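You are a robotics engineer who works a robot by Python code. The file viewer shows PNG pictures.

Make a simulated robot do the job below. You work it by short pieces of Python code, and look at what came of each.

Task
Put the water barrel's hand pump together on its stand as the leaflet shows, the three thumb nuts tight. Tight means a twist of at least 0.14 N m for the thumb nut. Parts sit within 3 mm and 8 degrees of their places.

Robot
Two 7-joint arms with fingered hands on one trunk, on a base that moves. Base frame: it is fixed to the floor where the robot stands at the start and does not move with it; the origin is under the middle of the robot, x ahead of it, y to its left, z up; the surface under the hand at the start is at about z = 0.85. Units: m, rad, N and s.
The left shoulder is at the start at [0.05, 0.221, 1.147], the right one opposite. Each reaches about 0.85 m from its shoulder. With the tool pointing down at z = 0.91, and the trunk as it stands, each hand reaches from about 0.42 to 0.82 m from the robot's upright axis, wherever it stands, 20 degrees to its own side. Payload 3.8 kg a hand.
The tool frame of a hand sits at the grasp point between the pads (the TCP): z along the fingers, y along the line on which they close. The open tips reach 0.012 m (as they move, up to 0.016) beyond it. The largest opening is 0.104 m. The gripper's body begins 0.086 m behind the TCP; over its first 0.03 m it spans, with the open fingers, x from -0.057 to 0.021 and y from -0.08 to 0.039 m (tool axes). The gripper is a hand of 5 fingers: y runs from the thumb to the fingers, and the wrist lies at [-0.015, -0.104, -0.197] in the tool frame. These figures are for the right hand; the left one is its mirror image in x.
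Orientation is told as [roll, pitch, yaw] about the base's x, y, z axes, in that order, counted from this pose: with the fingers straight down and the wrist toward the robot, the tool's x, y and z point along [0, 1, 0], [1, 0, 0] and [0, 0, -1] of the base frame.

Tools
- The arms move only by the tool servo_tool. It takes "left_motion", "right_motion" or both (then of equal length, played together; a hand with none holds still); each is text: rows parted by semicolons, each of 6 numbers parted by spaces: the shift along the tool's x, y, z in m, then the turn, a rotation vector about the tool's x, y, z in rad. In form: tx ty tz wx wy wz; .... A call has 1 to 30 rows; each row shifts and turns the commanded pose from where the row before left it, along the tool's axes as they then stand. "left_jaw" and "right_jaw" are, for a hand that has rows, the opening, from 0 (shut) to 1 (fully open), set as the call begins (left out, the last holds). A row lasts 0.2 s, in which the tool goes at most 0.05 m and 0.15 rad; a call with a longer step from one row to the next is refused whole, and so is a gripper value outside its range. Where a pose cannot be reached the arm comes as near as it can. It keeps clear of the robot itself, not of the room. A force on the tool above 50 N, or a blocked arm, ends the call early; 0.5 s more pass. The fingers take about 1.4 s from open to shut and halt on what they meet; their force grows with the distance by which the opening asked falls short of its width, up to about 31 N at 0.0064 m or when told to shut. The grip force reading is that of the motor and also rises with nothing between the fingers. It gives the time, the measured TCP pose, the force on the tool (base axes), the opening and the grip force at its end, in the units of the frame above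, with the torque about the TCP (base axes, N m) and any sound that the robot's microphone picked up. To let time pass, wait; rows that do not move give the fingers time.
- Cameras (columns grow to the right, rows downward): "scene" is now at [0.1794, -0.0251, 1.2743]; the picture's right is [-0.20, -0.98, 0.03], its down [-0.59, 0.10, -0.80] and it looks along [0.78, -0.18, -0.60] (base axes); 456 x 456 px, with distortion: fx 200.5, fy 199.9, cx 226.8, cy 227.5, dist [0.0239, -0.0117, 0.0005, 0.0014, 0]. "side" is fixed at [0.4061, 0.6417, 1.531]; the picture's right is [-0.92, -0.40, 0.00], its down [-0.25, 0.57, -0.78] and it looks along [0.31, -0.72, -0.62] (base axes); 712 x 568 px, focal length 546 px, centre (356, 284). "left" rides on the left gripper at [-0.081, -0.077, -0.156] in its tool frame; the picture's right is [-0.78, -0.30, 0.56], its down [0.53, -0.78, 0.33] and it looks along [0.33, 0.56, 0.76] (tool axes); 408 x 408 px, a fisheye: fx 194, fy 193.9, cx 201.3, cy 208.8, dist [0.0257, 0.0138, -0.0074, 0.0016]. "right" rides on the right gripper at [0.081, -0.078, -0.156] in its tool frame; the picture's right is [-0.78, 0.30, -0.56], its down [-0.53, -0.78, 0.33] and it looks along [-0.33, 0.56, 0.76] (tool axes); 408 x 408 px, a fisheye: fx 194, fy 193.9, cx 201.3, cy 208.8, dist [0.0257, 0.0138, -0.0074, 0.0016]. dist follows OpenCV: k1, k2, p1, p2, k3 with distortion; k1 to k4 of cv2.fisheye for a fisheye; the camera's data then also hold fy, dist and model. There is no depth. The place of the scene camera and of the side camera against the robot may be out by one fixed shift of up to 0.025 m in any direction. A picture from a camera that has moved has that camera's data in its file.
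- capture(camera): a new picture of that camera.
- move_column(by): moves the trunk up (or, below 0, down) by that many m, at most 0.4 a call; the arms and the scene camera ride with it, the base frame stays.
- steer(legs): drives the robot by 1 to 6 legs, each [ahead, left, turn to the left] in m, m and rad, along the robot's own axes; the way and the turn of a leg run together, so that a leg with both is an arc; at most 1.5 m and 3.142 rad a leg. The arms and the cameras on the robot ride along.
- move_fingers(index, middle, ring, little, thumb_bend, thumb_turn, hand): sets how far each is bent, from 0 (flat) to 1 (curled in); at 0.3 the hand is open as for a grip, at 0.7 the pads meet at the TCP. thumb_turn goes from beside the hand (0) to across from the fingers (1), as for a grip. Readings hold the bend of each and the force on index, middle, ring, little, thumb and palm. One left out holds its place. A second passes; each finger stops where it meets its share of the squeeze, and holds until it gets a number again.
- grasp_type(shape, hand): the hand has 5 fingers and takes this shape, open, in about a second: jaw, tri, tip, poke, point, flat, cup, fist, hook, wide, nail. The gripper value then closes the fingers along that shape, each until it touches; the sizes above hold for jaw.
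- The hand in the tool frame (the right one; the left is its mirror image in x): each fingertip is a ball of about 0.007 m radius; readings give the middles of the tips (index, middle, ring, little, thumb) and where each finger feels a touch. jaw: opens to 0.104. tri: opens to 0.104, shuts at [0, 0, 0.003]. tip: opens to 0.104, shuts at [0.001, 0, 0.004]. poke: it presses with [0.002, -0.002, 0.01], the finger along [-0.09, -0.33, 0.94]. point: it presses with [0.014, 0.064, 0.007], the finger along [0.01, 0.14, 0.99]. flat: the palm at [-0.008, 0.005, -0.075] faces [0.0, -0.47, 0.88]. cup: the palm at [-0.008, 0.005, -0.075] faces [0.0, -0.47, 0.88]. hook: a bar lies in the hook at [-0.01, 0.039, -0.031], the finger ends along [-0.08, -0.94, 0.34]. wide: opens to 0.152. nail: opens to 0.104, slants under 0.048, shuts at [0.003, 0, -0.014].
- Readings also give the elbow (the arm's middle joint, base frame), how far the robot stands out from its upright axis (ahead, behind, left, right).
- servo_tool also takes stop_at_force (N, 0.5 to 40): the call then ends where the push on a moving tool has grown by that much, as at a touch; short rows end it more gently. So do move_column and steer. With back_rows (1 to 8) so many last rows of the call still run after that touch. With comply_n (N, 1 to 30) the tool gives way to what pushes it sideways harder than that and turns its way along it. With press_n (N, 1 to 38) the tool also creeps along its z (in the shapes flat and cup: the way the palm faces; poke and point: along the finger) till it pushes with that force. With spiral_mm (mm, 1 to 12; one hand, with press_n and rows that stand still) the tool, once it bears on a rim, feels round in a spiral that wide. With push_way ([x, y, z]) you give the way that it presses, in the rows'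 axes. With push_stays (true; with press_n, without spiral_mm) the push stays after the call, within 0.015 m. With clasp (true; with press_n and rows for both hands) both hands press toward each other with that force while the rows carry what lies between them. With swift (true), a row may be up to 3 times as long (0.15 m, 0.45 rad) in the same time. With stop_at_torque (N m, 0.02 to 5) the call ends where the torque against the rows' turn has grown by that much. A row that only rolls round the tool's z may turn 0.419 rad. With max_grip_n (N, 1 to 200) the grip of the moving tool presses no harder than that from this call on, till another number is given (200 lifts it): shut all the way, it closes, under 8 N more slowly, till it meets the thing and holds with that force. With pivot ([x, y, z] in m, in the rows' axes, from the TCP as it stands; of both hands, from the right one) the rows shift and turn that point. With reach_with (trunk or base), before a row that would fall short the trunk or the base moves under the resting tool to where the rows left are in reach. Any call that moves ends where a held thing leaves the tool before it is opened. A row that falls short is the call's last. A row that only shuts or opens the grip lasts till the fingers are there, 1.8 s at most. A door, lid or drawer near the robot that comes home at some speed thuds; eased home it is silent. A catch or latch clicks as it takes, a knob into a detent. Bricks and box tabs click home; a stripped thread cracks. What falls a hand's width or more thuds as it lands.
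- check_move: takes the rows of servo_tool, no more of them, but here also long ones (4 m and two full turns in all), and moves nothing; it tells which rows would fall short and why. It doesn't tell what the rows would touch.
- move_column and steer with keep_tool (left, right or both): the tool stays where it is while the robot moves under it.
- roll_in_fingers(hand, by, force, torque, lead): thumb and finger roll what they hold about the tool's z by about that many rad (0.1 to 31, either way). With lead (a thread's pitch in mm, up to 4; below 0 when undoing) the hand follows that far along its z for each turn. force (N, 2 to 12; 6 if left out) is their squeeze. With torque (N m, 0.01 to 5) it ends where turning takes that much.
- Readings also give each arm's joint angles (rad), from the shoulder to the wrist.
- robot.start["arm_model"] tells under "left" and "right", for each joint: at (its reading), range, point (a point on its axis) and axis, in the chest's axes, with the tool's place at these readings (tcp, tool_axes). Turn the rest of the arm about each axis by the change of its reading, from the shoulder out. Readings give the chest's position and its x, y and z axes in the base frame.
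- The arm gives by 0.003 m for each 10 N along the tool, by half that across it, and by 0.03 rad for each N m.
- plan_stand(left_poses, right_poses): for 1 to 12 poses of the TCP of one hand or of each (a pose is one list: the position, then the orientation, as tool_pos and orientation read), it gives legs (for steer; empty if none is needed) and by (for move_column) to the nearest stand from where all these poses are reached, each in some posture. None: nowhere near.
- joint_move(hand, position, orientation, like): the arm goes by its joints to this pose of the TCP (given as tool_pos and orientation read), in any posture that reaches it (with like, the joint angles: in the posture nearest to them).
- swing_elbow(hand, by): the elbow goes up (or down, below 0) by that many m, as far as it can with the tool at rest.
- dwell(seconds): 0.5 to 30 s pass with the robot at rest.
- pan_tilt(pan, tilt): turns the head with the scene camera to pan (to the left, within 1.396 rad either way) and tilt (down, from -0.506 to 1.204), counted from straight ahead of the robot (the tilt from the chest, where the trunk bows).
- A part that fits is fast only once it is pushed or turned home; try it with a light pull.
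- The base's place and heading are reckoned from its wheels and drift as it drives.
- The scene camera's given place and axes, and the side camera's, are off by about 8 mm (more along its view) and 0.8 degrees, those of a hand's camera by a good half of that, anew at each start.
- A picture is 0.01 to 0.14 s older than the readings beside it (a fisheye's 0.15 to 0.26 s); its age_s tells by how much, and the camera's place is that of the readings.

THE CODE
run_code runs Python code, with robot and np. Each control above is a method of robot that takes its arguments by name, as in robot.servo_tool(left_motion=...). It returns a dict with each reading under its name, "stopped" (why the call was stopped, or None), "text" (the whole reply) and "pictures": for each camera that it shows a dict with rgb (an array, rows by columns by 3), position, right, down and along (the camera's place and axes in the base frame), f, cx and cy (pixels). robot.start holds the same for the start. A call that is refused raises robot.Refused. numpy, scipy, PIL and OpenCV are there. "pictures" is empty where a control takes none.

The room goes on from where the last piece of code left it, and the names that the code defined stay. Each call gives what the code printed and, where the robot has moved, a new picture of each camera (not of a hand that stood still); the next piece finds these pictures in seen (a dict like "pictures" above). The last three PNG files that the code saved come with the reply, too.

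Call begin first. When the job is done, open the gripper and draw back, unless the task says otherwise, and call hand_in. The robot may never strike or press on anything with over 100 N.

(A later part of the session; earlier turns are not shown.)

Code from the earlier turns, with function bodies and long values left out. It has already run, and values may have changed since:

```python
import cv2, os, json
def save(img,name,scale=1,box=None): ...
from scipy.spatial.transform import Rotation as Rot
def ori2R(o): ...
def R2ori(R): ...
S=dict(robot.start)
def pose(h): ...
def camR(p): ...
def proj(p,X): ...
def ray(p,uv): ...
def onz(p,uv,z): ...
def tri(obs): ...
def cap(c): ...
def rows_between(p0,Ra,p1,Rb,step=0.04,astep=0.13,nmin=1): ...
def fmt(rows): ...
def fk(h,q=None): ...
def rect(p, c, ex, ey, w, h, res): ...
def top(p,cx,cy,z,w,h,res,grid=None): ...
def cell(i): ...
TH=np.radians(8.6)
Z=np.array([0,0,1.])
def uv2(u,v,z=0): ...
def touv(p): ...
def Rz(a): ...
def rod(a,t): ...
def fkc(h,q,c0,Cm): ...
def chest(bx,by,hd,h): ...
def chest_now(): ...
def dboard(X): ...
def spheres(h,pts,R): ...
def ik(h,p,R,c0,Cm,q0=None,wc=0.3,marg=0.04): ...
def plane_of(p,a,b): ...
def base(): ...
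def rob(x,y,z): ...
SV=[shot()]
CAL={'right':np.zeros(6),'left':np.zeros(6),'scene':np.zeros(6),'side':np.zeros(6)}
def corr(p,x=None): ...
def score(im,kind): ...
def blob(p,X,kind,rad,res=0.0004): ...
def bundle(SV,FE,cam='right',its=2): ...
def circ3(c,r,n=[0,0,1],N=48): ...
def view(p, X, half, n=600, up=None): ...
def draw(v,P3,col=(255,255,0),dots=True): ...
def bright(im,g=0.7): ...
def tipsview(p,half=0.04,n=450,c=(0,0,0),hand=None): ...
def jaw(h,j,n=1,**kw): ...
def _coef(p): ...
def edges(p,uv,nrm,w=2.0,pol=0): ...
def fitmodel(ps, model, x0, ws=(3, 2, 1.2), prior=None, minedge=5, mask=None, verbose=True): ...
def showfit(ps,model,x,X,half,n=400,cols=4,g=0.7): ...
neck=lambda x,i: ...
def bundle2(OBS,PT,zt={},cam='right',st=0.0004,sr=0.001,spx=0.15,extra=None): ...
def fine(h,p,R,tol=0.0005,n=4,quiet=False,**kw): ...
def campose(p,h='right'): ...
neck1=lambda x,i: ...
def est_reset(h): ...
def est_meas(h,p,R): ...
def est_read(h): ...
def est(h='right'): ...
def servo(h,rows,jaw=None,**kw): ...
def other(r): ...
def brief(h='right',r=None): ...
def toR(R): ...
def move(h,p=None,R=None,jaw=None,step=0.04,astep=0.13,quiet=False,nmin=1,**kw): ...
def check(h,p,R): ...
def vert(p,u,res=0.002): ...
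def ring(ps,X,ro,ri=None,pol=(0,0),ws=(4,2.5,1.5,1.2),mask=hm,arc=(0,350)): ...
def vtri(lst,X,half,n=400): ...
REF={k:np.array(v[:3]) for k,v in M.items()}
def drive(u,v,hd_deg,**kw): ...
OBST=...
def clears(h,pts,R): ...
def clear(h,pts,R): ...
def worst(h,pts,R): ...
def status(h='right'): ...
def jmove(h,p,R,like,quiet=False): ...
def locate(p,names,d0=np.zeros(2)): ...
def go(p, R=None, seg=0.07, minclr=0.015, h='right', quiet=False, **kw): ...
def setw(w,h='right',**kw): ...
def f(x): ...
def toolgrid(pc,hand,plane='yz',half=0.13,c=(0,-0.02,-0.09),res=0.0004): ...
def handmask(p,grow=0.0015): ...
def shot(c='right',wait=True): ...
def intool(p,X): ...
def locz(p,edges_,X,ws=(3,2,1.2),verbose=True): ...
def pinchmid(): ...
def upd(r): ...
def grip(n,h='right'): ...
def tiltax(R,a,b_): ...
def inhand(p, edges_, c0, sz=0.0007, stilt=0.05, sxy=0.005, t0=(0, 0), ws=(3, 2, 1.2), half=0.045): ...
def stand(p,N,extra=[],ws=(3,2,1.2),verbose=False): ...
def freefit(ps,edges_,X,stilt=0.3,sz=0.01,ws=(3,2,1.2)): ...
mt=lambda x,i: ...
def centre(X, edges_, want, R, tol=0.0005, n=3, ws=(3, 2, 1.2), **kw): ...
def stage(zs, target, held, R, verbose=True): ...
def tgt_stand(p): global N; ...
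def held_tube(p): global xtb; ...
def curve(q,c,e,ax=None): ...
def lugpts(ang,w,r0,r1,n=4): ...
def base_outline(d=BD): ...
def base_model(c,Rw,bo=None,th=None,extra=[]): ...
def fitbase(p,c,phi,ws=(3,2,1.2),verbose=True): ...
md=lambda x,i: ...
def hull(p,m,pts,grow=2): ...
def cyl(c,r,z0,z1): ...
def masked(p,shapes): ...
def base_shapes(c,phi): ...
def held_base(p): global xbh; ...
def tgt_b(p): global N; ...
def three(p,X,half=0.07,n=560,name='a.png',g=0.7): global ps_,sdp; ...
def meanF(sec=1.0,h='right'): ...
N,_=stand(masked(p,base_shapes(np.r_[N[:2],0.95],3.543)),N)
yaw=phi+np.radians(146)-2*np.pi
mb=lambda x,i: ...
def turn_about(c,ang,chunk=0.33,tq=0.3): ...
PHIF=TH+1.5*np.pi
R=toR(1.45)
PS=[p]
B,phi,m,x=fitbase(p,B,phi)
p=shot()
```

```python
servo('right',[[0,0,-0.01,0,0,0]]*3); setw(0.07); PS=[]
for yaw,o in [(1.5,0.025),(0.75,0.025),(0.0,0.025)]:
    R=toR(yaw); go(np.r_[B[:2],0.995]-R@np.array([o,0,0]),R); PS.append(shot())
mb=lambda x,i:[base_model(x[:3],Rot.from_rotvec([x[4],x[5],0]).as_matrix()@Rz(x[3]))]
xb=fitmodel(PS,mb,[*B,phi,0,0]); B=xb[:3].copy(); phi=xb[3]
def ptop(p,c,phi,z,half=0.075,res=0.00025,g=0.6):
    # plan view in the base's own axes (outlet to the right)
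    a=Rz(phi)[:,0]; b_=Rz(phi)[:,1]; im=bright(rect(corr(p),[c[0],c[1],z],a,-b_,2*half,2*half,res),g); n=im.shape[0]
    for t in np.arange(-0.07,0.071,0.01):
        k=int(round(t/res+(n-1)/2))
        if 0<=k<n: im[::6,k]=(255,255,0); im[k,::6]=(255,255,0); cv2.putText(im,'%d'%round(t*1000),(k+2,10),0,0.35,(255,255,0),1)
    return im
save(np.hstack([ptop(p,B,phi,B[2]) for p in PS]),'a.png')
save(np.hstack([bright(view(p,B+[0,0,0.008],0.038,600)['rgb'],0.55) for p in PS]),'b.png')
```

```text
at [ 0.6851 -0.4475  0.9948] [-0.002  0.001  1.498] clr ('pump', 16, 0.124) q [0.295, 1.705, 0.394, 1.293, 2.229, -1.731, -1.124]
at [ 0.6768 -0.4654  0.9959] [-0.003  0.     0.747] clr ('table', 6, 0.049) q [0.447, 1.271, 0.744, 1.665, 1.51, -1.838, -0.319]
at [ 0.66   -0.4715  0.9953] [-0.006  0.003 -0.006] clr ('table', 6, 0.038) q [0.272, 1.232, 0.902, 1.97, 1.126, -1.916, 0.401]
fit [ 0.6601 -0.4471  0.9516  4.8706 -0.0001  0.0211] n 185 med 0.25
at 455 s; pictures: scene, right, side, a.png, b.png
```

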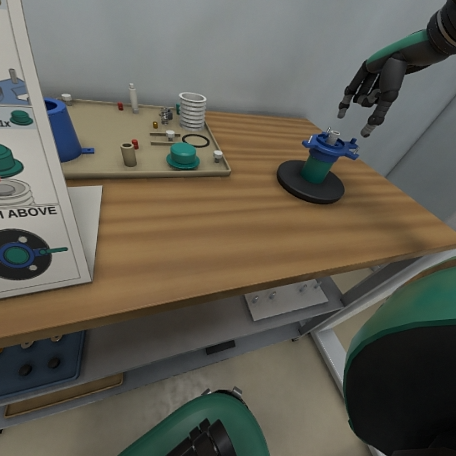

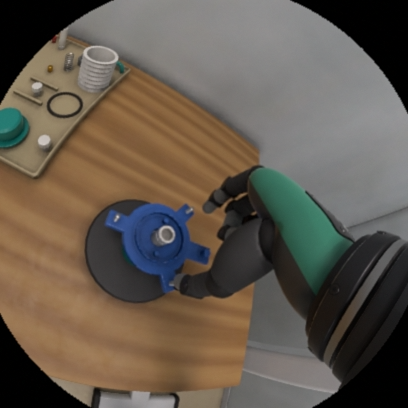

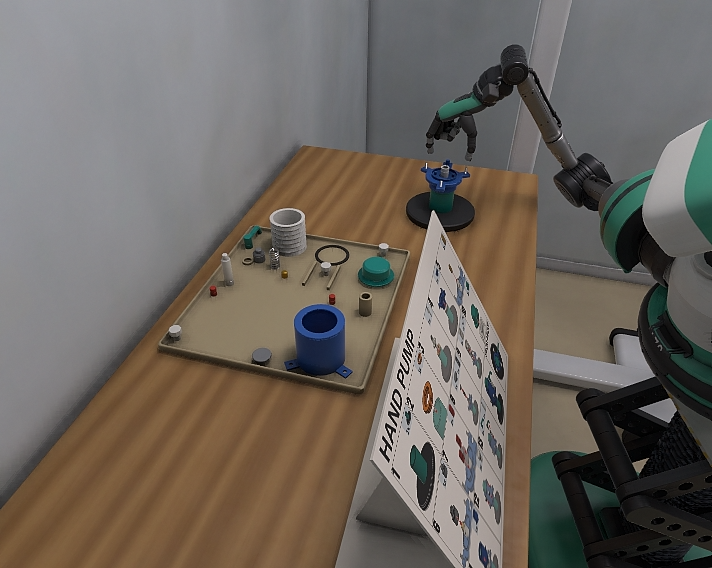

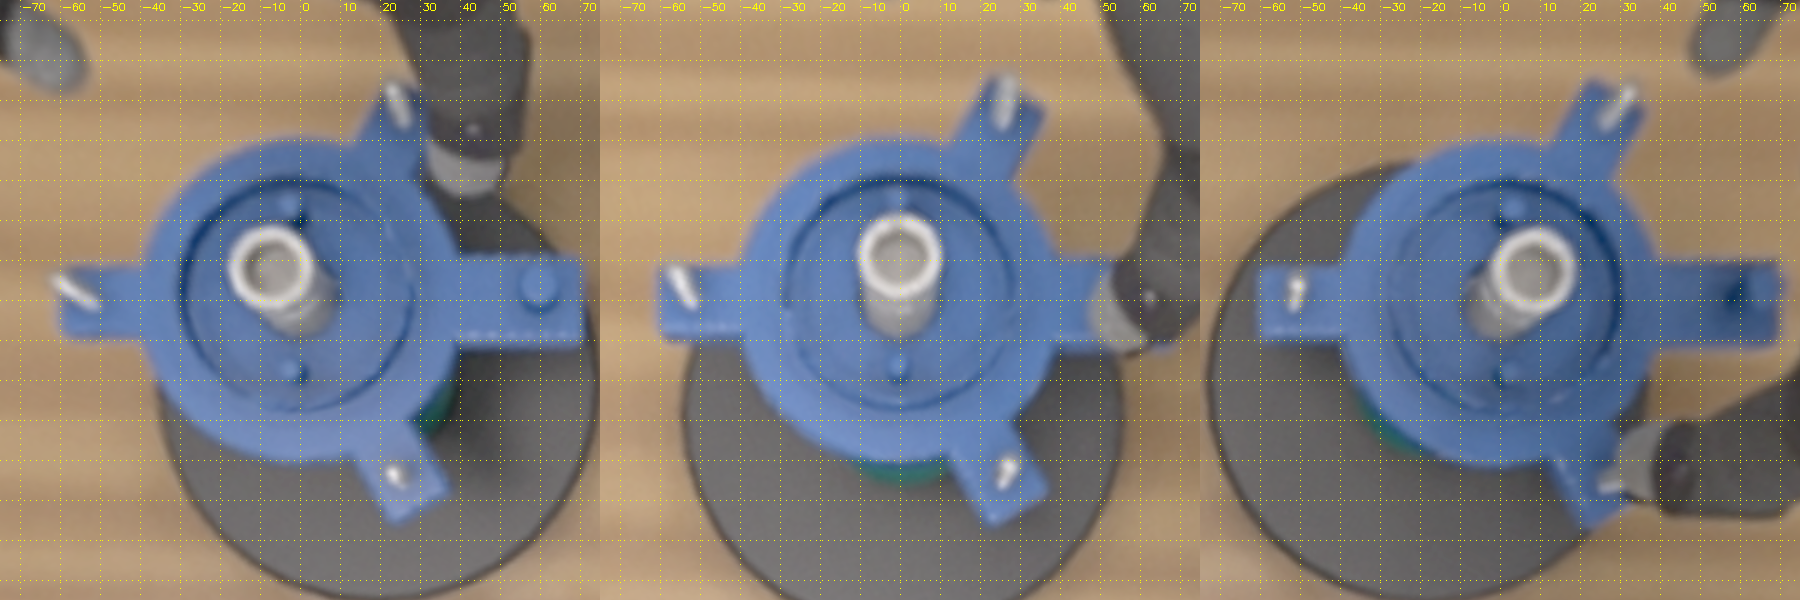

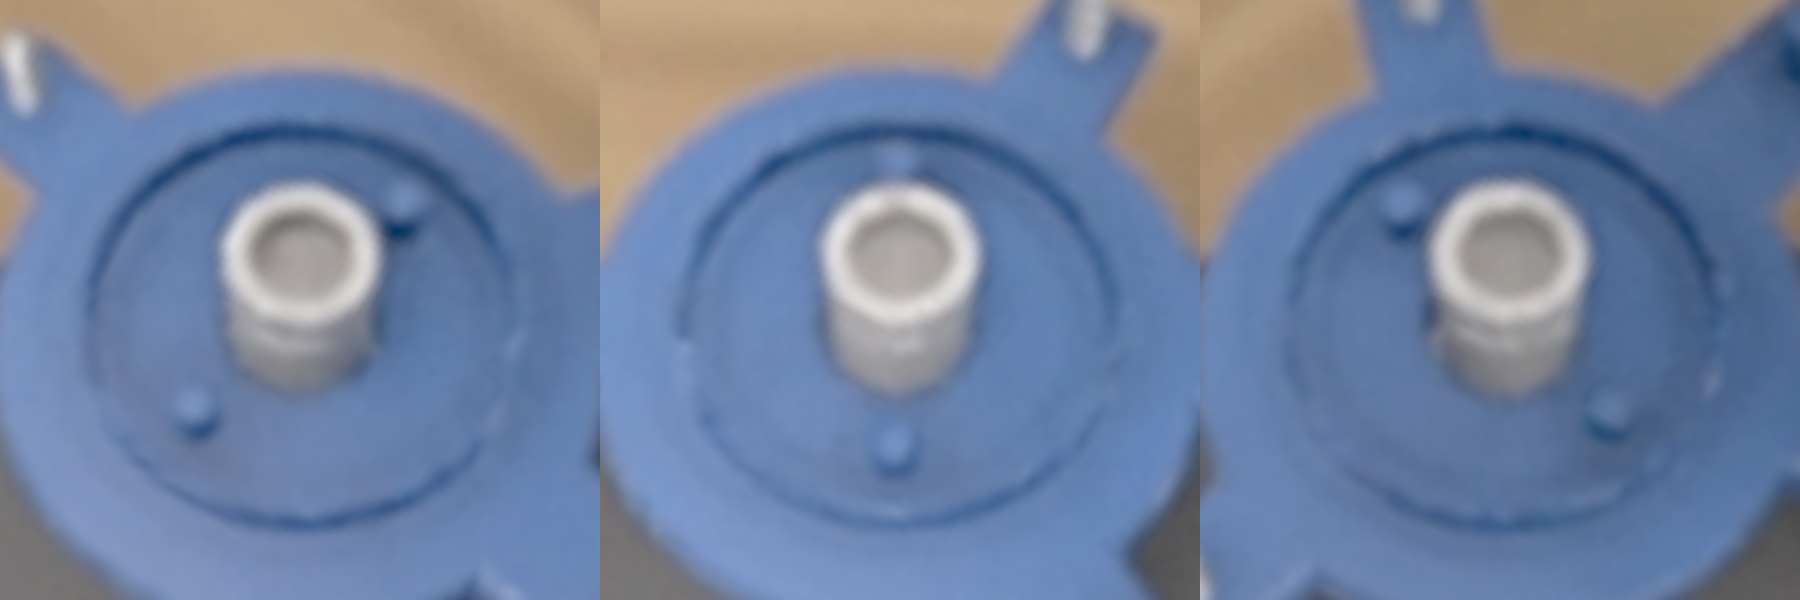

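```python
def inbase(X): return np.round(Rz(phi).T@(X-B)*1000,1)
for nm,uv in [('near peg',[(196,410),(295,441),(408,410)]),('far peg',[(403,199),(298,158),(201,203)]),('tube',[(301,251),(300,252),(311,252)])]:
    X,e=vtri(list(zip(PS,uv)),B+[0,0,0.008],0.038,600); print(nm,inbase(X),e)
def pl2w(k,uv): return B+Rz(phi)@np.array([(uv[0]-299.5)*0.00025,-(uv[1]-299.5)*0.00025,0])
for nm,uv in [('stud180 tip',[(57,282),(77,272),(98,281)]),('stud180 foot',[(95,302),(90,302),(95,304)]),('stud60 tip',[(391,90),(408,84),(430,93)]),('stud60 foot',[(404,122),(402,122),(405,122)]),('outlet peg',[(539,285),None,None])]:
    ob=[(corr(PS[k]),proj(corr(PS[k]),pl2w(k,u_))[0]) for k,u_ in enumerate(uv) if u_]
    if len(ob)>1: X,e=tri(ob); print(nm,inbase(X),e)
    else: print(nm,inbase(onz(ob[0][0],ob[0][1],B[2]+0.007)))
DR=np.r_[N[:2]-REF['neck'][:2],0]
for yaw in (0.2,0.6,1.0): print(yaw,check('right',REF['gold']+DR+[0,0,0.008],yaw),'|',check('right',REF['gold']+DR+[0,0,0.1],yaw))
save(bright(np.hstack([top(corr(SV[i]),0.90,-0.12,0.858,0.24,0.24,0.0004,0.02) for i in (2,7,10)]),0.8),'a.png')
```

```text
near peg [  0.1 -19.1   6. ] [array([-1.3, -2.3]), array([2.6, 5.2]), array([-3.1, -3. ])]
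far peg [-0.1 19.4  9. ] [array([-2.3, -1.4]), array([2.9, 5.5]), array([-4. , -4.3])]
tube [ 0.4 -0.9 22.3] [array([-4. ,  2.3]), array([2.7, 0.8]), array([-4.2, -3.1])]
stud180 tip [-51.3  -0.9  14.9] [array([0.2, 0. ]), array([-0.2,  0.1]), array([0., 0.])]
stud180 foot [-51.5  -0.9   0.2] [array([-0.1, -0.4]), array([0.2, 0.7]), array([-0.2, -0.4])]
stud60 tip [25.6 43.4 14.2] [array([-0.3, -0.2]), array([0.2, 0.2]), array([-0. , -0.3])]
stud60 foot [26.  44.2  0.4] [array([ 0. , -0.2]), array([0.2, 0.3]), array([-0.2, -0.1])]
outlet peg [60.   1.1  7. ]
0.2 every row is in reach | right hand would fall short: row 12 (row 12: joint 2 at its end (1 is at the shoulder); short by 0.02 m and 0.017 rad; another posture of the arm reaches the last pose; with reach_with the robot looks for a place from which the rows are in reach)
0.6 every row is in reach | right hand would fall short: row 12 (row 12: joint 2 at its end (1 is at the shoulder); short by 0.011 m and 0.017 rad; another posture of the arm reaches the last pose; with reach_with the robot looks for a place from which the rows are in reach)
1.0 right hand would fall short: row 12 (row 12: joint 1, 2 at its end (1 is at the shoulder); short by 0.008 m and 0.017 rad; another posture of the arm reaches the last pose; with reach_with the robot looks for a place from which the rows are in reach) | right hand would fall short: row 12 (row 12: joint 2 at its end (1 is at the shoulder); short by 0.026 m and 0.052 rad; another posture of the arm reaches the last pose; with reach_with the robot looks for a place from which the rows are in reach)
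at 455 s; pictures: scene, side, a.png
```

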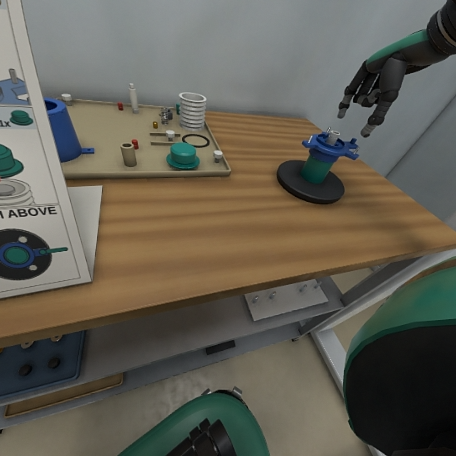

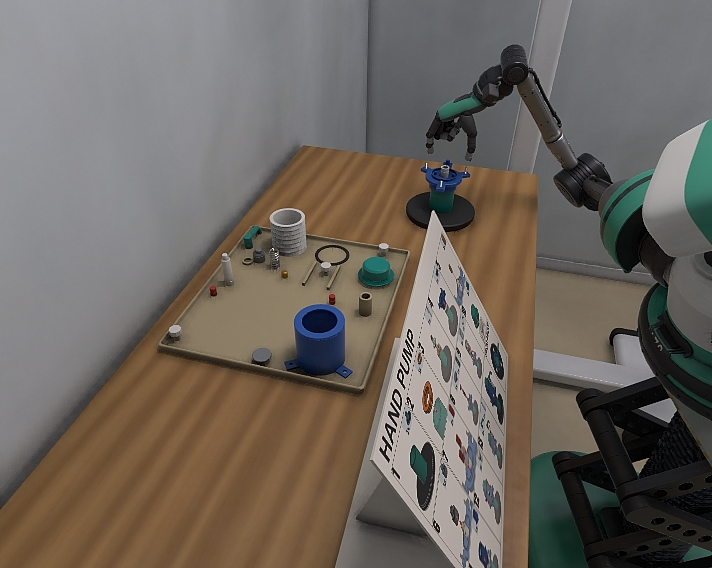

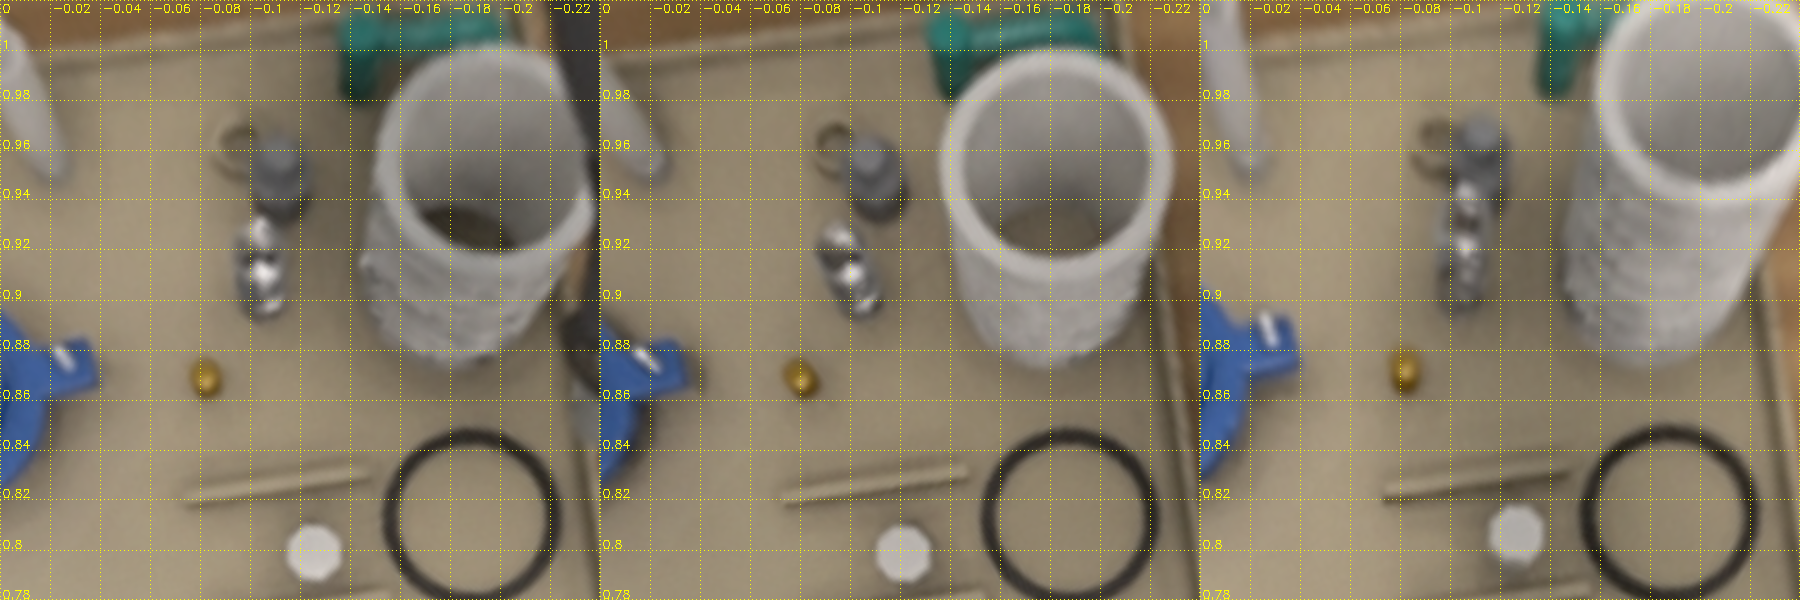

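```python
def simdrive(u,v,hd):
    b=base(); t=uv2(u,v); dh=TH+np.radians(hd)-b[2]; c0,Cm=chest_now(); wmin=('',0,1); b0=np.r_[b[:2],0]; tc=[]
    for s,a in [(s,0) for s in np.linspace(0,1,3)]+[(1,a) for a in np.linspace(0,1,9)]:
        Rr=Rz(dh*a); o=b0+(t-b0)*s; pts,R=fkc('right',S['right_joint angles'],o+Rr@(c0-b0),Rr@Cm); w=worst('right',pts,R); tc.append(pts[7])
        if w[2]<wmin[2]: wmin=w
    tc=np.array(tc); dp=np.linalg.norm(tc[:,:2]-OBST['pump'][0],axis=1).min()
    return wmin,tc[-1],dp
def station(u,v,hd,hang=0.03):
    w,t,dp=simdrive(u,v,hd); print('sim',w,'tcp ends',t,'nearest pump %.3f'%dp)
    if w[2]<0.02 or (dp<0.16 and t[2]-hang<OBST['pump'][2]+0.02): raise RuntimeError('drive not clear')
    drive(u,v,hd); status()
TRAY=(0.045,-0.19,40); STAND=(0.035,-0.18,16)
OBST['spring']=(np.array([0.902,-0.105]),0.01,0.905); OBST['riser']=(np.array([0.954,-0.02]),0.008,0.93)
go(np.r_[B[:2],1.07],0.3); go([0.72,-0.33,1.08],0.4)
station(*TRAY)
p=shot(); L=locate(p,['red1','red2','gold','oring'],DR[:2]); 
for k,X in L.items(): print(k,np.round((X-REF[k])*1000,1))
Gv=L['gold']; setw(0.03); VS=[]
go(Gv+[-0.02,0.01,0.12],0.8)
for yaw,o in [(0.5,[0.0,0.0]),(1.3,[0,0])]:
    go(Gv+[o[0],o[1],0.065],yaw); VS.append(shot())
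save(np.hstack([bright(view(p,Gv+[0.02,-0.01,0.01],0.05,700)['rgb'],0.7) for p in VS]),'a.png')
```

```text
at [ 0.6618 -0.4444  1.0675] [ 0.003 -0.     0.293] clr ('table', 6, 0.068) q [0.372, 1.482, 0.833, 1.766, 1.459, -1.838, 0.227]
at [ 0.719  -0.3307  1.0797] [0.003 0.002 0.407] clr ('pole', 6, 0.14) q [0.126, 1.908, 0.71, 1.616, 1.777, -1.419, 0.29]
sim ('pump', 6, 0.091) tcp ends [ 0.7389 -0.0695  1.0794] nearest pump 0.126
base [ 0.0491 -0.193 ] 39.127384334397576 None [0.587, 0.386, 0.68, 0.558]
right q [0.127, 1.906, 0.71, 1.616, 1.775, -1.419, 0.29] elbow uv [ 0.463 -0.485] z 1.12 clr ('pump', 6, 0.091) chest z 1.0241
red2 [-0.1  0.6  0. ]
gold [-0.7  0.8  0. ]
at [ 0.846  -0.0713  0.9846] [-0.001 -0.001  0.796] clr ('pump', 6, 0.082) q [-0.182, 1.96, 0.649, 1.346, 1.843, -1.11, 0.059]
at [ 0.8627 -0.0851  0.9314] [ 0.002 -0.001  0.505] clr ('pump', 6, 0.072) q [-0.173, 1.929, 0.529, 1.445, 1.616, -1.028, 0.456]
at [ 0.8658 -0.0816  0.9294] [0.002 0.002 1.297] clr ('pump', 6, 0.058) q [-0.501, 1.991, 0.789, 1.033, 2.281, -1.166, -0.759]
at 472 s; pictures: scene, right, left, side, a.png
```

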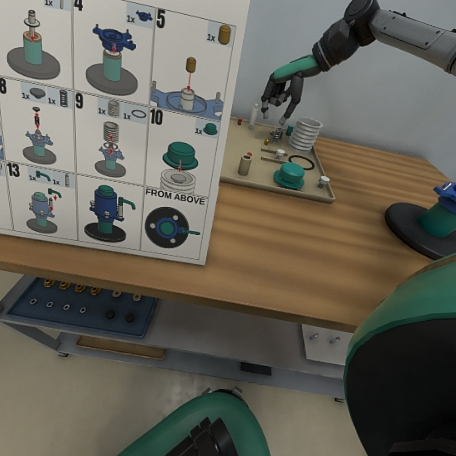

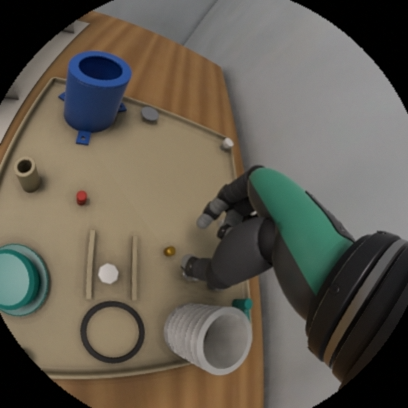

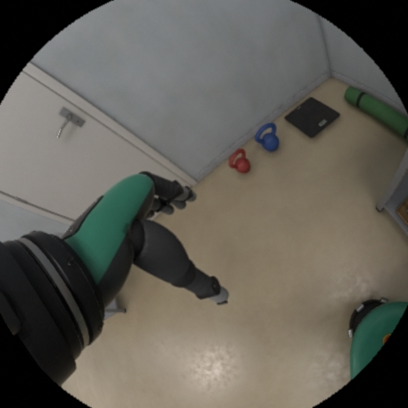

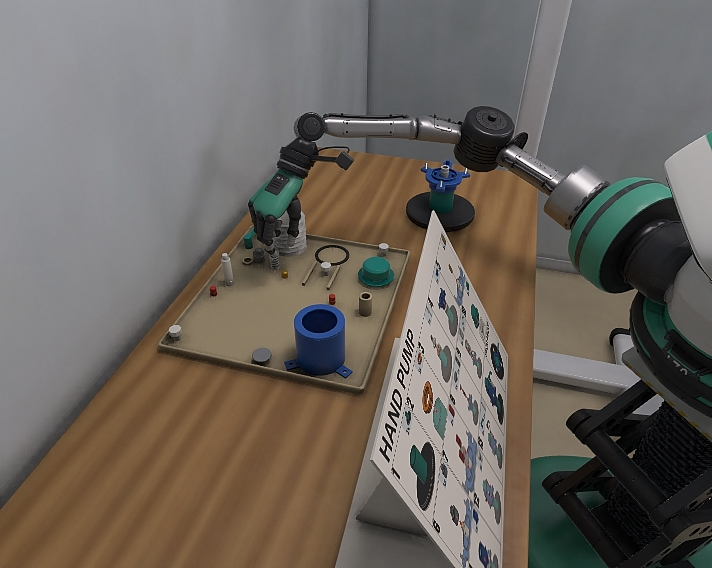

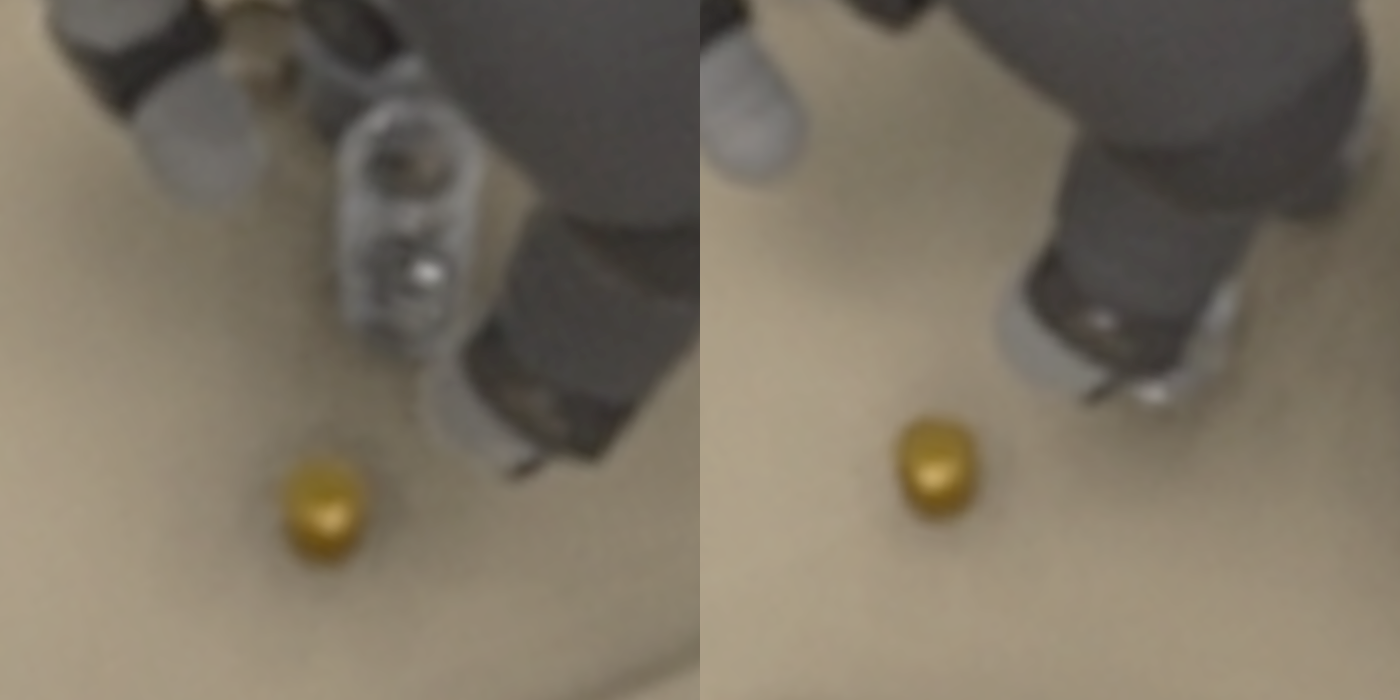

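```python
def E_cyl(r,h,ch=0.001,pol=0):   # origin at the top face
    return [('c',-ch,r-0.0003,100,260,pol,9),('c',-h+ch*0.5,r-0.0003,-75,75,pol,9),('s',-h+0.002,-0.002,r,1,pol,4),('s',-h+0.002,-0.002,r,-1,pol,4)]
mv=lambda x,i:[(x[:3],Z,E_cyl(x[3],x[4]))]
xv=fitmodel(VS,mv,[*Gv[:2],0.872,0.006,0.015],ws=(2,1.5,1.2))
R=toR(0.9); setw(0.022)
go([0.84,-0.04,0.92],R); move('right',[0.84,-0.04,0.876],R,step=0.01)
r=servo('right',[[0,0,0.002,0,0,0]]*7,stop_at_force=2); p=shot(); print('floor',p['tcp'][2]-S['right_touch'][0][2] if S.get('right_touch') and S['right_touch'][0] else None,S.get('right_touch'),p['tcp'],S['right_fingertips'][0],S['right_fingertips'][4])
servo('right',[[0,0,-0.008,0,0,0]]*4)
Gv=xv[:3].copy(); E_V=E_cyl(xv[3],xv[4])
move('right',np.r_[Gv[:2],0.897],R,step=0.015)
p=shot(); Gv,m=locz(p,E_V,Gv); print(intool(p,Gv)); save(showfit([p],m,Gv[:2],Gv,0.04,600),'a.png')
```

```text
fit [ 0.8651 -0.0829  0.873   0.0057  0.0125] n 51 med 0.13
at [ 0.8391 -0.0405  0.9208] [-0.004 -0.001  0.904] clr ('pump', 6, 0.065) q [-0.291, 1.963, 0.607, 1.401, 1.899, -0.942, -0.014]
right t=476 pos [ 0.8411 -0.0394  0.8763] ori [-0.001 -0.002  0.896] F [0.5, -0.1, -0.9] T [-0.01, -0.01, 0.04] w 0.0217 grip 0.1 ff [0.0, 0.0, 0.0, 0.1, 0.0, 0.0]
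   >> stopped in row 6 (right hand): the force on the tool changed by as much as was asked; the commanded pose now lies on the row's line, as far along as the tool got
floor None None [ 0.8408 -0.0377  0.868 ] [0.0003, 0.0174, 0.0028] [0.0003, -0.0187, 0.0026]
right t=481 pos [ 0.8652 -0.0828  0.8982] ori [0.003 0.004 0.904] F [-0.6, 0.8, 0.0] T [0.0, 0.04, 0.02] w 0.0218 grip 0.0 ff [0.0, 0.1, 0.0, 0.0, 0.0, 0.0]
fit [ 0.8655 -0.0823] n 23 med 0.09
[0.     0.0004 0.0255]
at 482 s; pictures: scene, right, side, a.png
```

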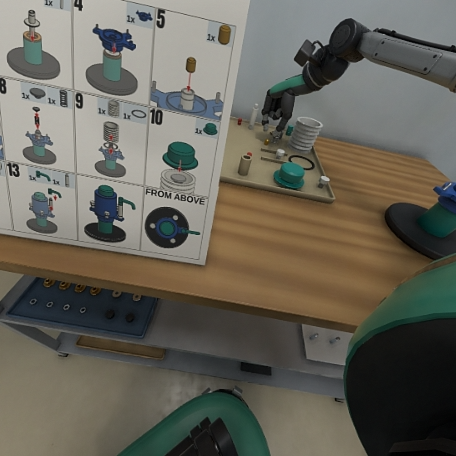

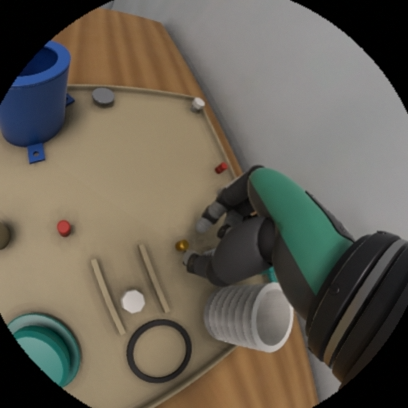

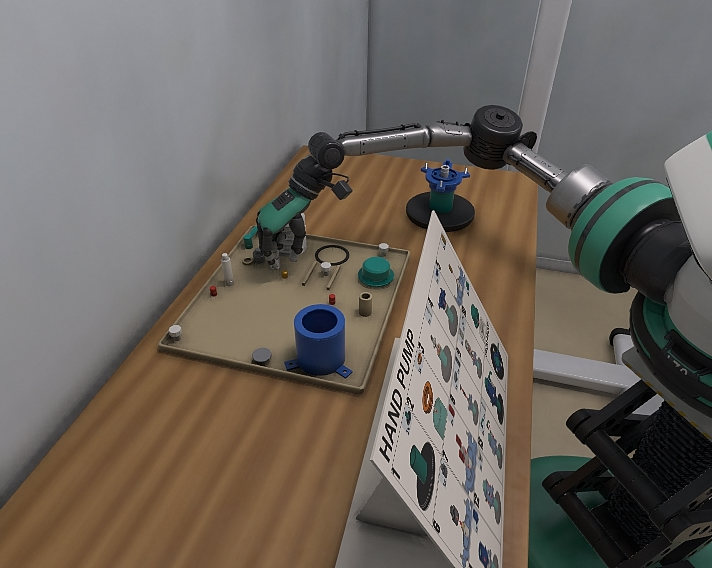

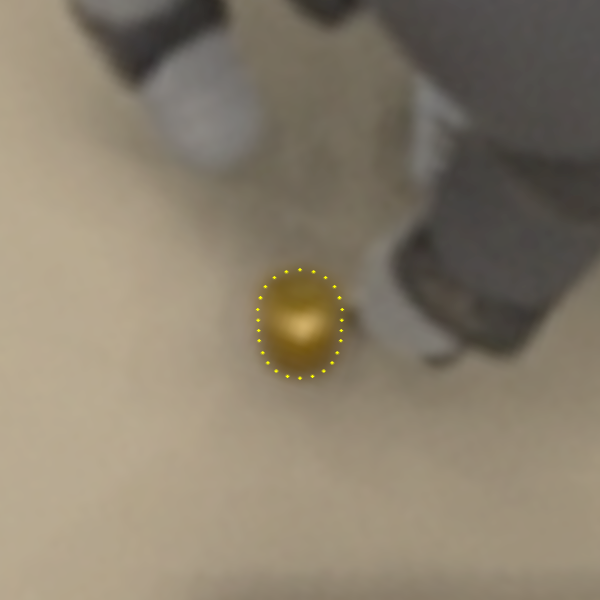

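```python
def descend(X,edges_,zs,R,want=(0.0003,-0.0003),ws=(2,1.5,1.2)):
    # go down in steps; each step also takes out the sideways error seen at the one before
    p=shot()
    for z in list(zs)+[None]:
        X,m=locz(p,edges_,X,ws=ws,verbose=False); e=intool(p,X)[:2]-np.array(want); print('  z %.4f off mm'%p['tcp'][2],np.round(e*1000,1))
        if z is None: break
        r=move('right',np.r_[(p['tcp']+p['R']@np.r_[e,0])[:2],z],R,step=0.005,quiet=True,stop_at_force=2.5); p=shot()
        if r['stopped']: print(S.get('right_touch')); X,m=locz(p,edges_,X,ws=ws,verbose=False); break
    return X,p,m,e
Gv,p,m,e=descend(Gv,E_V,[0.884,0.877,0.871],R); im1=showfit([p],m,Gv[:2],Gv,0.03,600); print(pinchmid())
if abs(e[0])<0.0009:
    zrel=intool(p,Gv)[2]; grip(4); servo('right',[[0,0,-0.005,0,0,0]]*4); p=shot(); brief()
    xvh,im=inhand(p,E_V,[0,0,zrel],sz=0.0005,stilt=0.05,ws=(2,1.5,1.2),half=0.03); im1=np.hstack([im1,im])
save(im1,'a.png')
```

```text
z 0.8985 off mm [-0.5  0.8]
  z 0.8831 off mm [-0.4 -0.8]
  z 0.8771 off mm [0.4 0.1]
  z 0.8711 off mm [-0.4  0.1]
[ 0.     -0.0003  0.0032]
grip w 0.0052 [4.5, 0.0, 0.0, 0.0, 4.5, 0.0] F [-0.4, 0.3, -0.1] touch [[0.0017, 0.0035, 0.0052], None, None, None, [-0.0002, -0.0081, 0.0021]] tips [[0.0006, 0.0094, 0.0054], [-0.008, -0.0028, -0.0528], [0.0003, -0.0138, 0.0028]]
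right t=490 pos [ 0.8647 -0.0826  0.8908] ori [0.001 0.003 0.904] F [-0.2, 0.2, 0.0] T [-0.01, -0.05, 0.0] w 0.0041 grip 4.4 ff [4.7, 0.0, 0.0, 0.0, 4.5, 0.1]
fit [ 0.001  -0.0028 -0.0019  0.0014 -0.0109] n 7 med 0.11
at 490 s; pictures: scene, right, side, a.png
```

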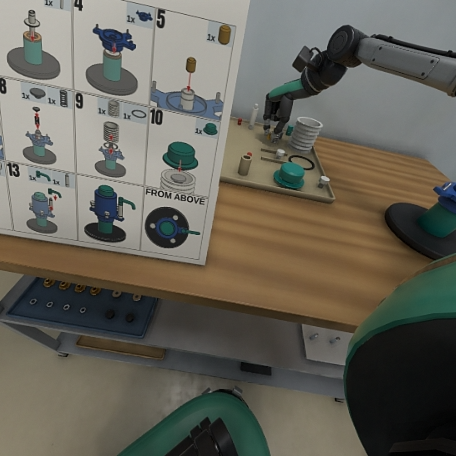

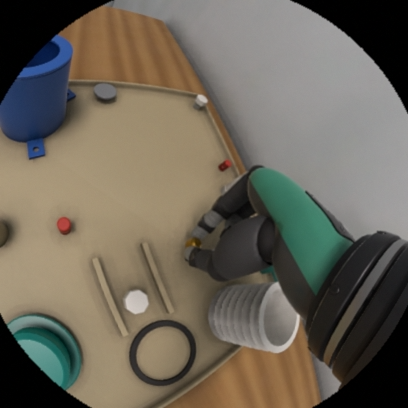

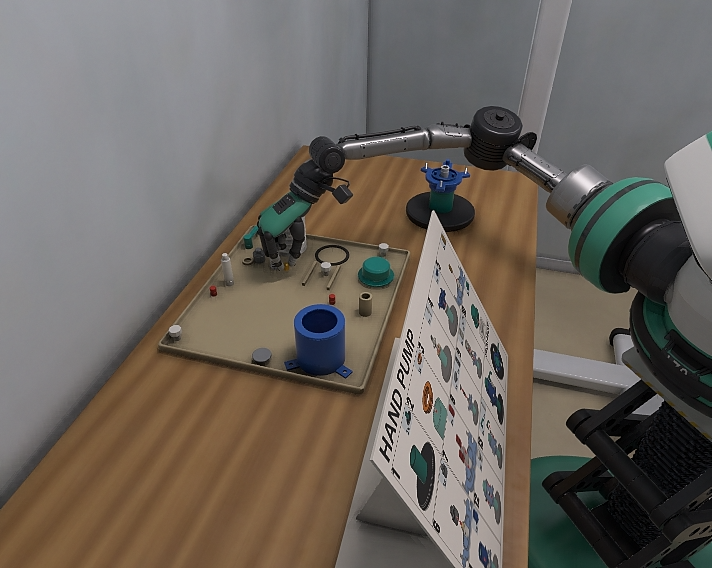

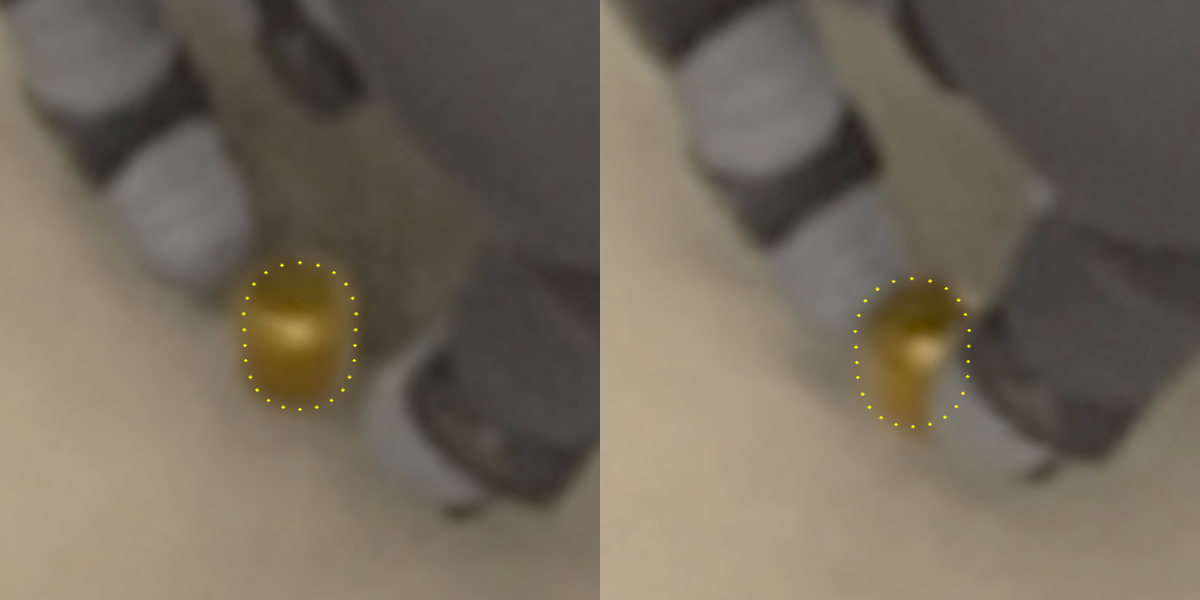

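```python
def to_stand(hang=0.03,z=1.08):
    p0,R=est(); go(np.r_[p0[:2],max(p0[2],0.985)],R,minclr=0.0,quiet=True); go([0.75,-0.08,z],0.9,quiet=True); station(*STAND,hang=hang)
def to_tray(z=1.08,st=None):
    p0,R=est(); go(np.r_[p0[:2],max(p0[2],z)],R,quiet=True); go([0.72,-0.33,z],0.5,quiet=True); station(*(st or TRAY))
ZB=0.9508
def pump(p,shapes=[],ws=(3,2,1.2),verbose=False):
    global B,phi
    q=masked(p,shapes) if shapes else p
    B,phi,m,x=fitbase(q,np.r_[B[:2],ZB],phi,ws=ws,verbose=verbose); return B
to_stand(); print(S['right_finger forces'],S['right_width'])
p=shot(); pump(p,ws=(6,4,2,1.2),verbose=True); print(B-REF['neck'])
other(robot.pan_tilt(pan=-0.52,tilt=0.12))
R=toR(1.5); go(np.r_[B[:2],1.02],R); p=shot(); pump(p,verbose=True); status()
three(p,B+[0,0,0.04],0.05)
```

```text
sim ('pump', 6, 0.095) tcp ends [ 0.7203 -0.3418  1.0807] nearest pump 0.122
base [ 0.0294 -0.1802] 15.464227395494575 None [0.577, 0.377, 0.68, 0.554]
right q [0.136, 1.923, 0.667, 1.546, 1.859, -1.386, 0.131] elbow uv [ 0.295 -0.614] z 1.123 clr ('pole', 6, 0.157) chest z 1.0229
[4.6, 0.1, 0.0, 0.1, 4.6, 0.0] 0.0045
fit [ 0.6608 -0.4478  4.8743] n 70 med 0.21
[0.0021 0.0033 0.0147]
at [ 0.6601 -0.4466  1.0198] [-0.005 -0.001  1.495] clr ('pole', 9, 0.135) q [0.133, 1.674, 0.688, 1.34, 2.187, -1.805, -1.028]
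fit [ 0.6609 -0.4467  4.8756] n 60 med 0.33
right q [0.133, 1.676, 0.688, 1.339, 2.187, -1.805, -1.026] elbow uv [ 0.289 -0.637] z 1.055 clr ('pole', 9, 0.136) chest z 1.0229
at 502 s; pictures: scene, right, left, side, a.png
```

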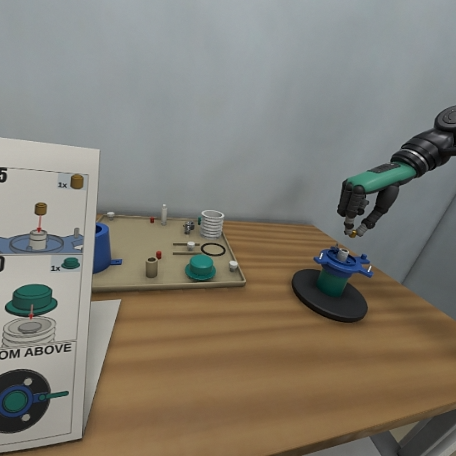

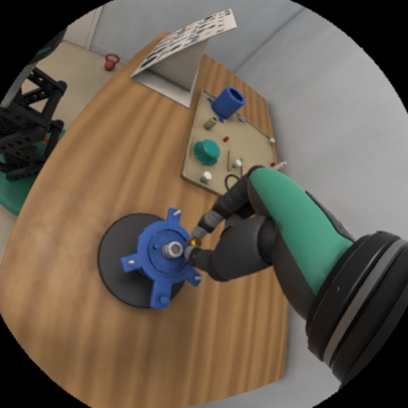

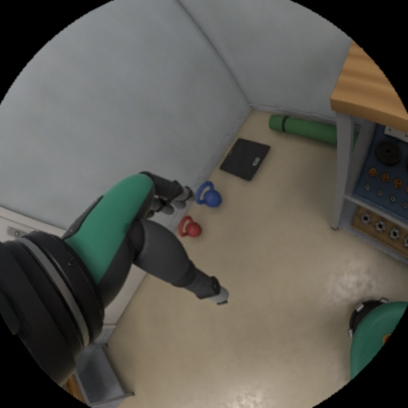

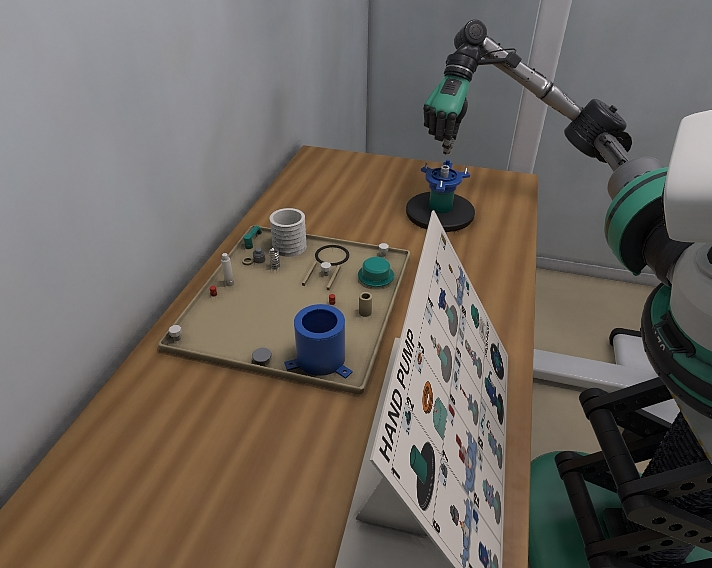

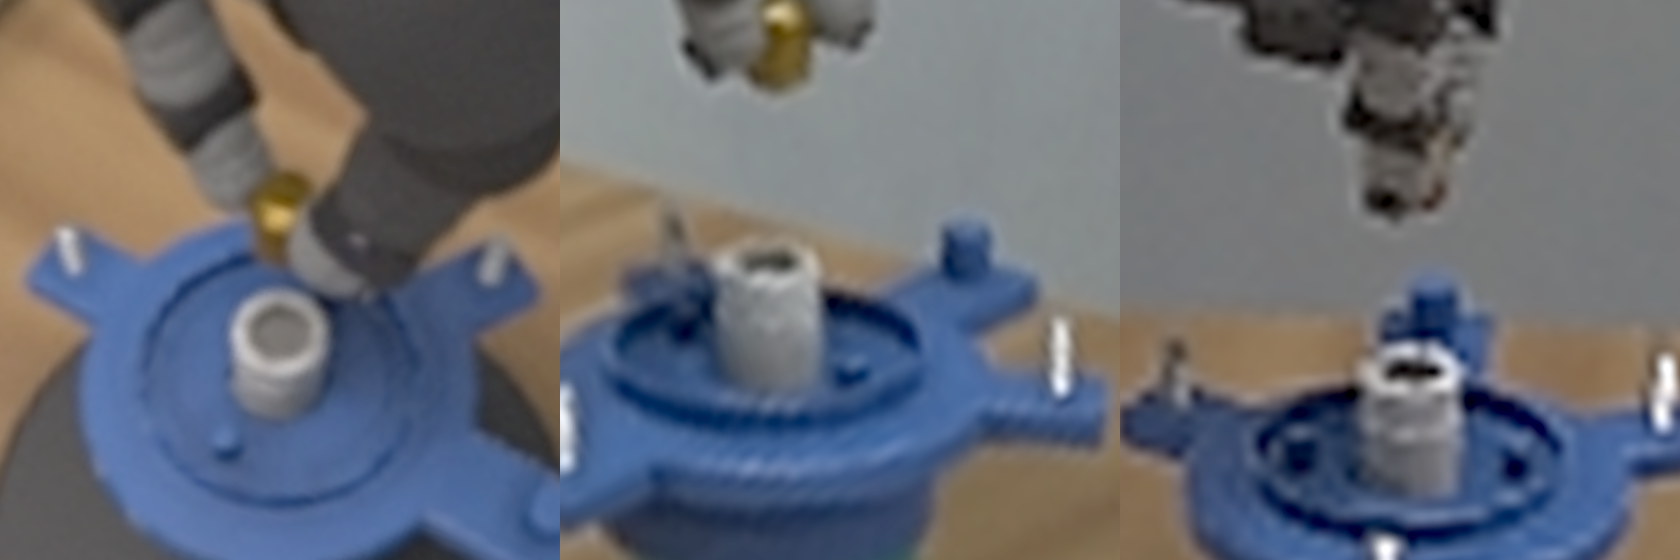

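```python
HP=[-0.33,0.15]
def register(p,shapes=[],ws=(6,4,2,1.2),extra=[]):
    # turn a fixed camera's data slightly so that the pump's base lands on its picture
    q=dict(corr(p)); q['cam']='none'; CAL['none']=np.zeros(6); _coef(p); q['_sp']=p['_sp']
    c=np.r_[B[:2],ZB]; d=c-q['position']; D=np.linalg.norm(d); d/=D; r=np.cross(d,Z); r/=np.linalg.norm(r); dn=np.cross(d,r)
    if shapes:
        mk=np.zeros(p['rgb'].shape[:2],np.uint8)
        for s in shapes: mk=hull(q,mk,s,1)
        q['mask']=mk
    ed=[('s',-0.07,-0.035,0.0269,1,0,6),('s',-0.07,-0.035,0.0269,-1,0,6),('c',0.8656-ZB,0.0798,70,130,0,6),('c',0.8656-ZB,0.0798,230,290,0,6),('c',0.873-ZB,0.0269,-60,60,0,8)]+extra
    m=lambda x,i:[base_model(c+r*x[0]+dn*x[1],Rz(phi),extra=ed)]
    x=fitmodel([q],m,[0,0],ws=ws,verbose=False); sh=r*x[0]+dn*x[1]
    q['position']=q['position']-sh; q.pop('mask',None); return q,x
def head(X,half=0.04,n=560,k=4,reg=True,shapes=[]):
    ims=[]
    for j in range(k):
        upd(robot.pan_tilt(pan=HP[0]+[0,0.013,-0.011,0.024,-0.02,0.005][j],tilt=HP[1]+[0,0.011,0.018,-0.012,-0.006,0.025][j])); p=shot('scene')
        if j==0:
            if reg:
                p,x=register(p,shapes); CAL['scene'][:3]+=camR(p).T@(p['position']-corr(shot('scene',False))['position'])
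            v=view(p,X,half,n); g0=cv2.cvtColor(v['rgb'],cv2.COLOR_RGB2GRAY).astype(np.float32); ims.append(v['rgb'].astype(np.float32)); continue
        im=view(p,X,half,n)['rgb']; Wm=np.eye(2,3,dtype=np.float32)
        try: cc,Wm=cv2.findTransformECC(g0,cv2.cvtColor(im,cv2.COLOR_RGB2GRAY).astype(np.float32),Wm,cv2.MOTION_TRANSLATION,(3,50,1e-5),None,15)
        except Exception: continue
        ims.append(cv2.warpAffine(im.astype(np.float32),Wm,(n,n),flags=cv2.INTER_CUBIC+cv2.WARP_INVERSE_MAP,borderMode=cv2.BORDER_REPLICATE))
    o=np.mean(ims,0); s=0.0012/(2*half/n); o=o+0.8*(o-cv2.GaussianBlur(o,(0,0),s))
    v['rgb']=np.ascontiguousarray(np.clip(o,0,255).astype(np.uint8)); return v
def drawcyl(v,c,ax,r,h,col=(255,255,0)):
    # c = middle of the top face; the body runs h down along -ax
    for e in [('c',0,r,0,345,0,20),('c',-h,r,-90,90,0,11),('s',-h,0,r,1,0,6),('s',-h,0,r,-1,0,6)]: draw(v,curve(v,c,e,ax)[0],col)
def pair(p,hv,X,half,items,n=560,g=0.7,name='a.png'):
    v=view(p,X,half,n); out=[]
    for w in (v,dict(hv,rgb=hv['rgb'].copy())):
        w['rgb']=bright(w['rgb'],g); raw=w['rgb'].copy()
        for c,ax,r,h,col in items: drawcyl(w,c,ax,r,h,col)
        out.append(w['rgb'])
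    save(np.hstack(out),name)
def heldcyl(p,xh,r,h,col=(255,0,0)): return (p['tcp']+p['R']@np.array(xh[:3]),tiltax(p['R'],xh[3],xh[4]),r,h,col)
move('right',np.r_[B[:2],0.9915]-R@np.array([0.0008,-0.001,0]),R,step=0.01); p=shot(); pump(p)
X=B+[0,0,0.03]; hv=head(X,0.03)
xvh=np.array([0.0008,-0.0035,-0.002,-0.17,0]); print(tiltax(p['R'],-0.17,0)@p['R'])
pair(p,hv,X,0.03,[heldcyl(p,xvh,0.0058,0.016),(np.r_[B[:2],0.972],Z,0.0092,0.021,(255,255,0))])
```

```text
right t=504 pos [ 0.6617 -0.4463  0.9915] ori [-0.002  0.001  1.501] F [-0.3, -1.0, -0.2] T [-0.01, 0.0, 0.0] w 0.0045 grip 4.2 ff [4.6, 0.1, 0.0, 0.0, 4.6, 0.0]
[ 0.     -0.1692 -0.9856]
at 511 s; pictures: scene, right, side, a.png
```

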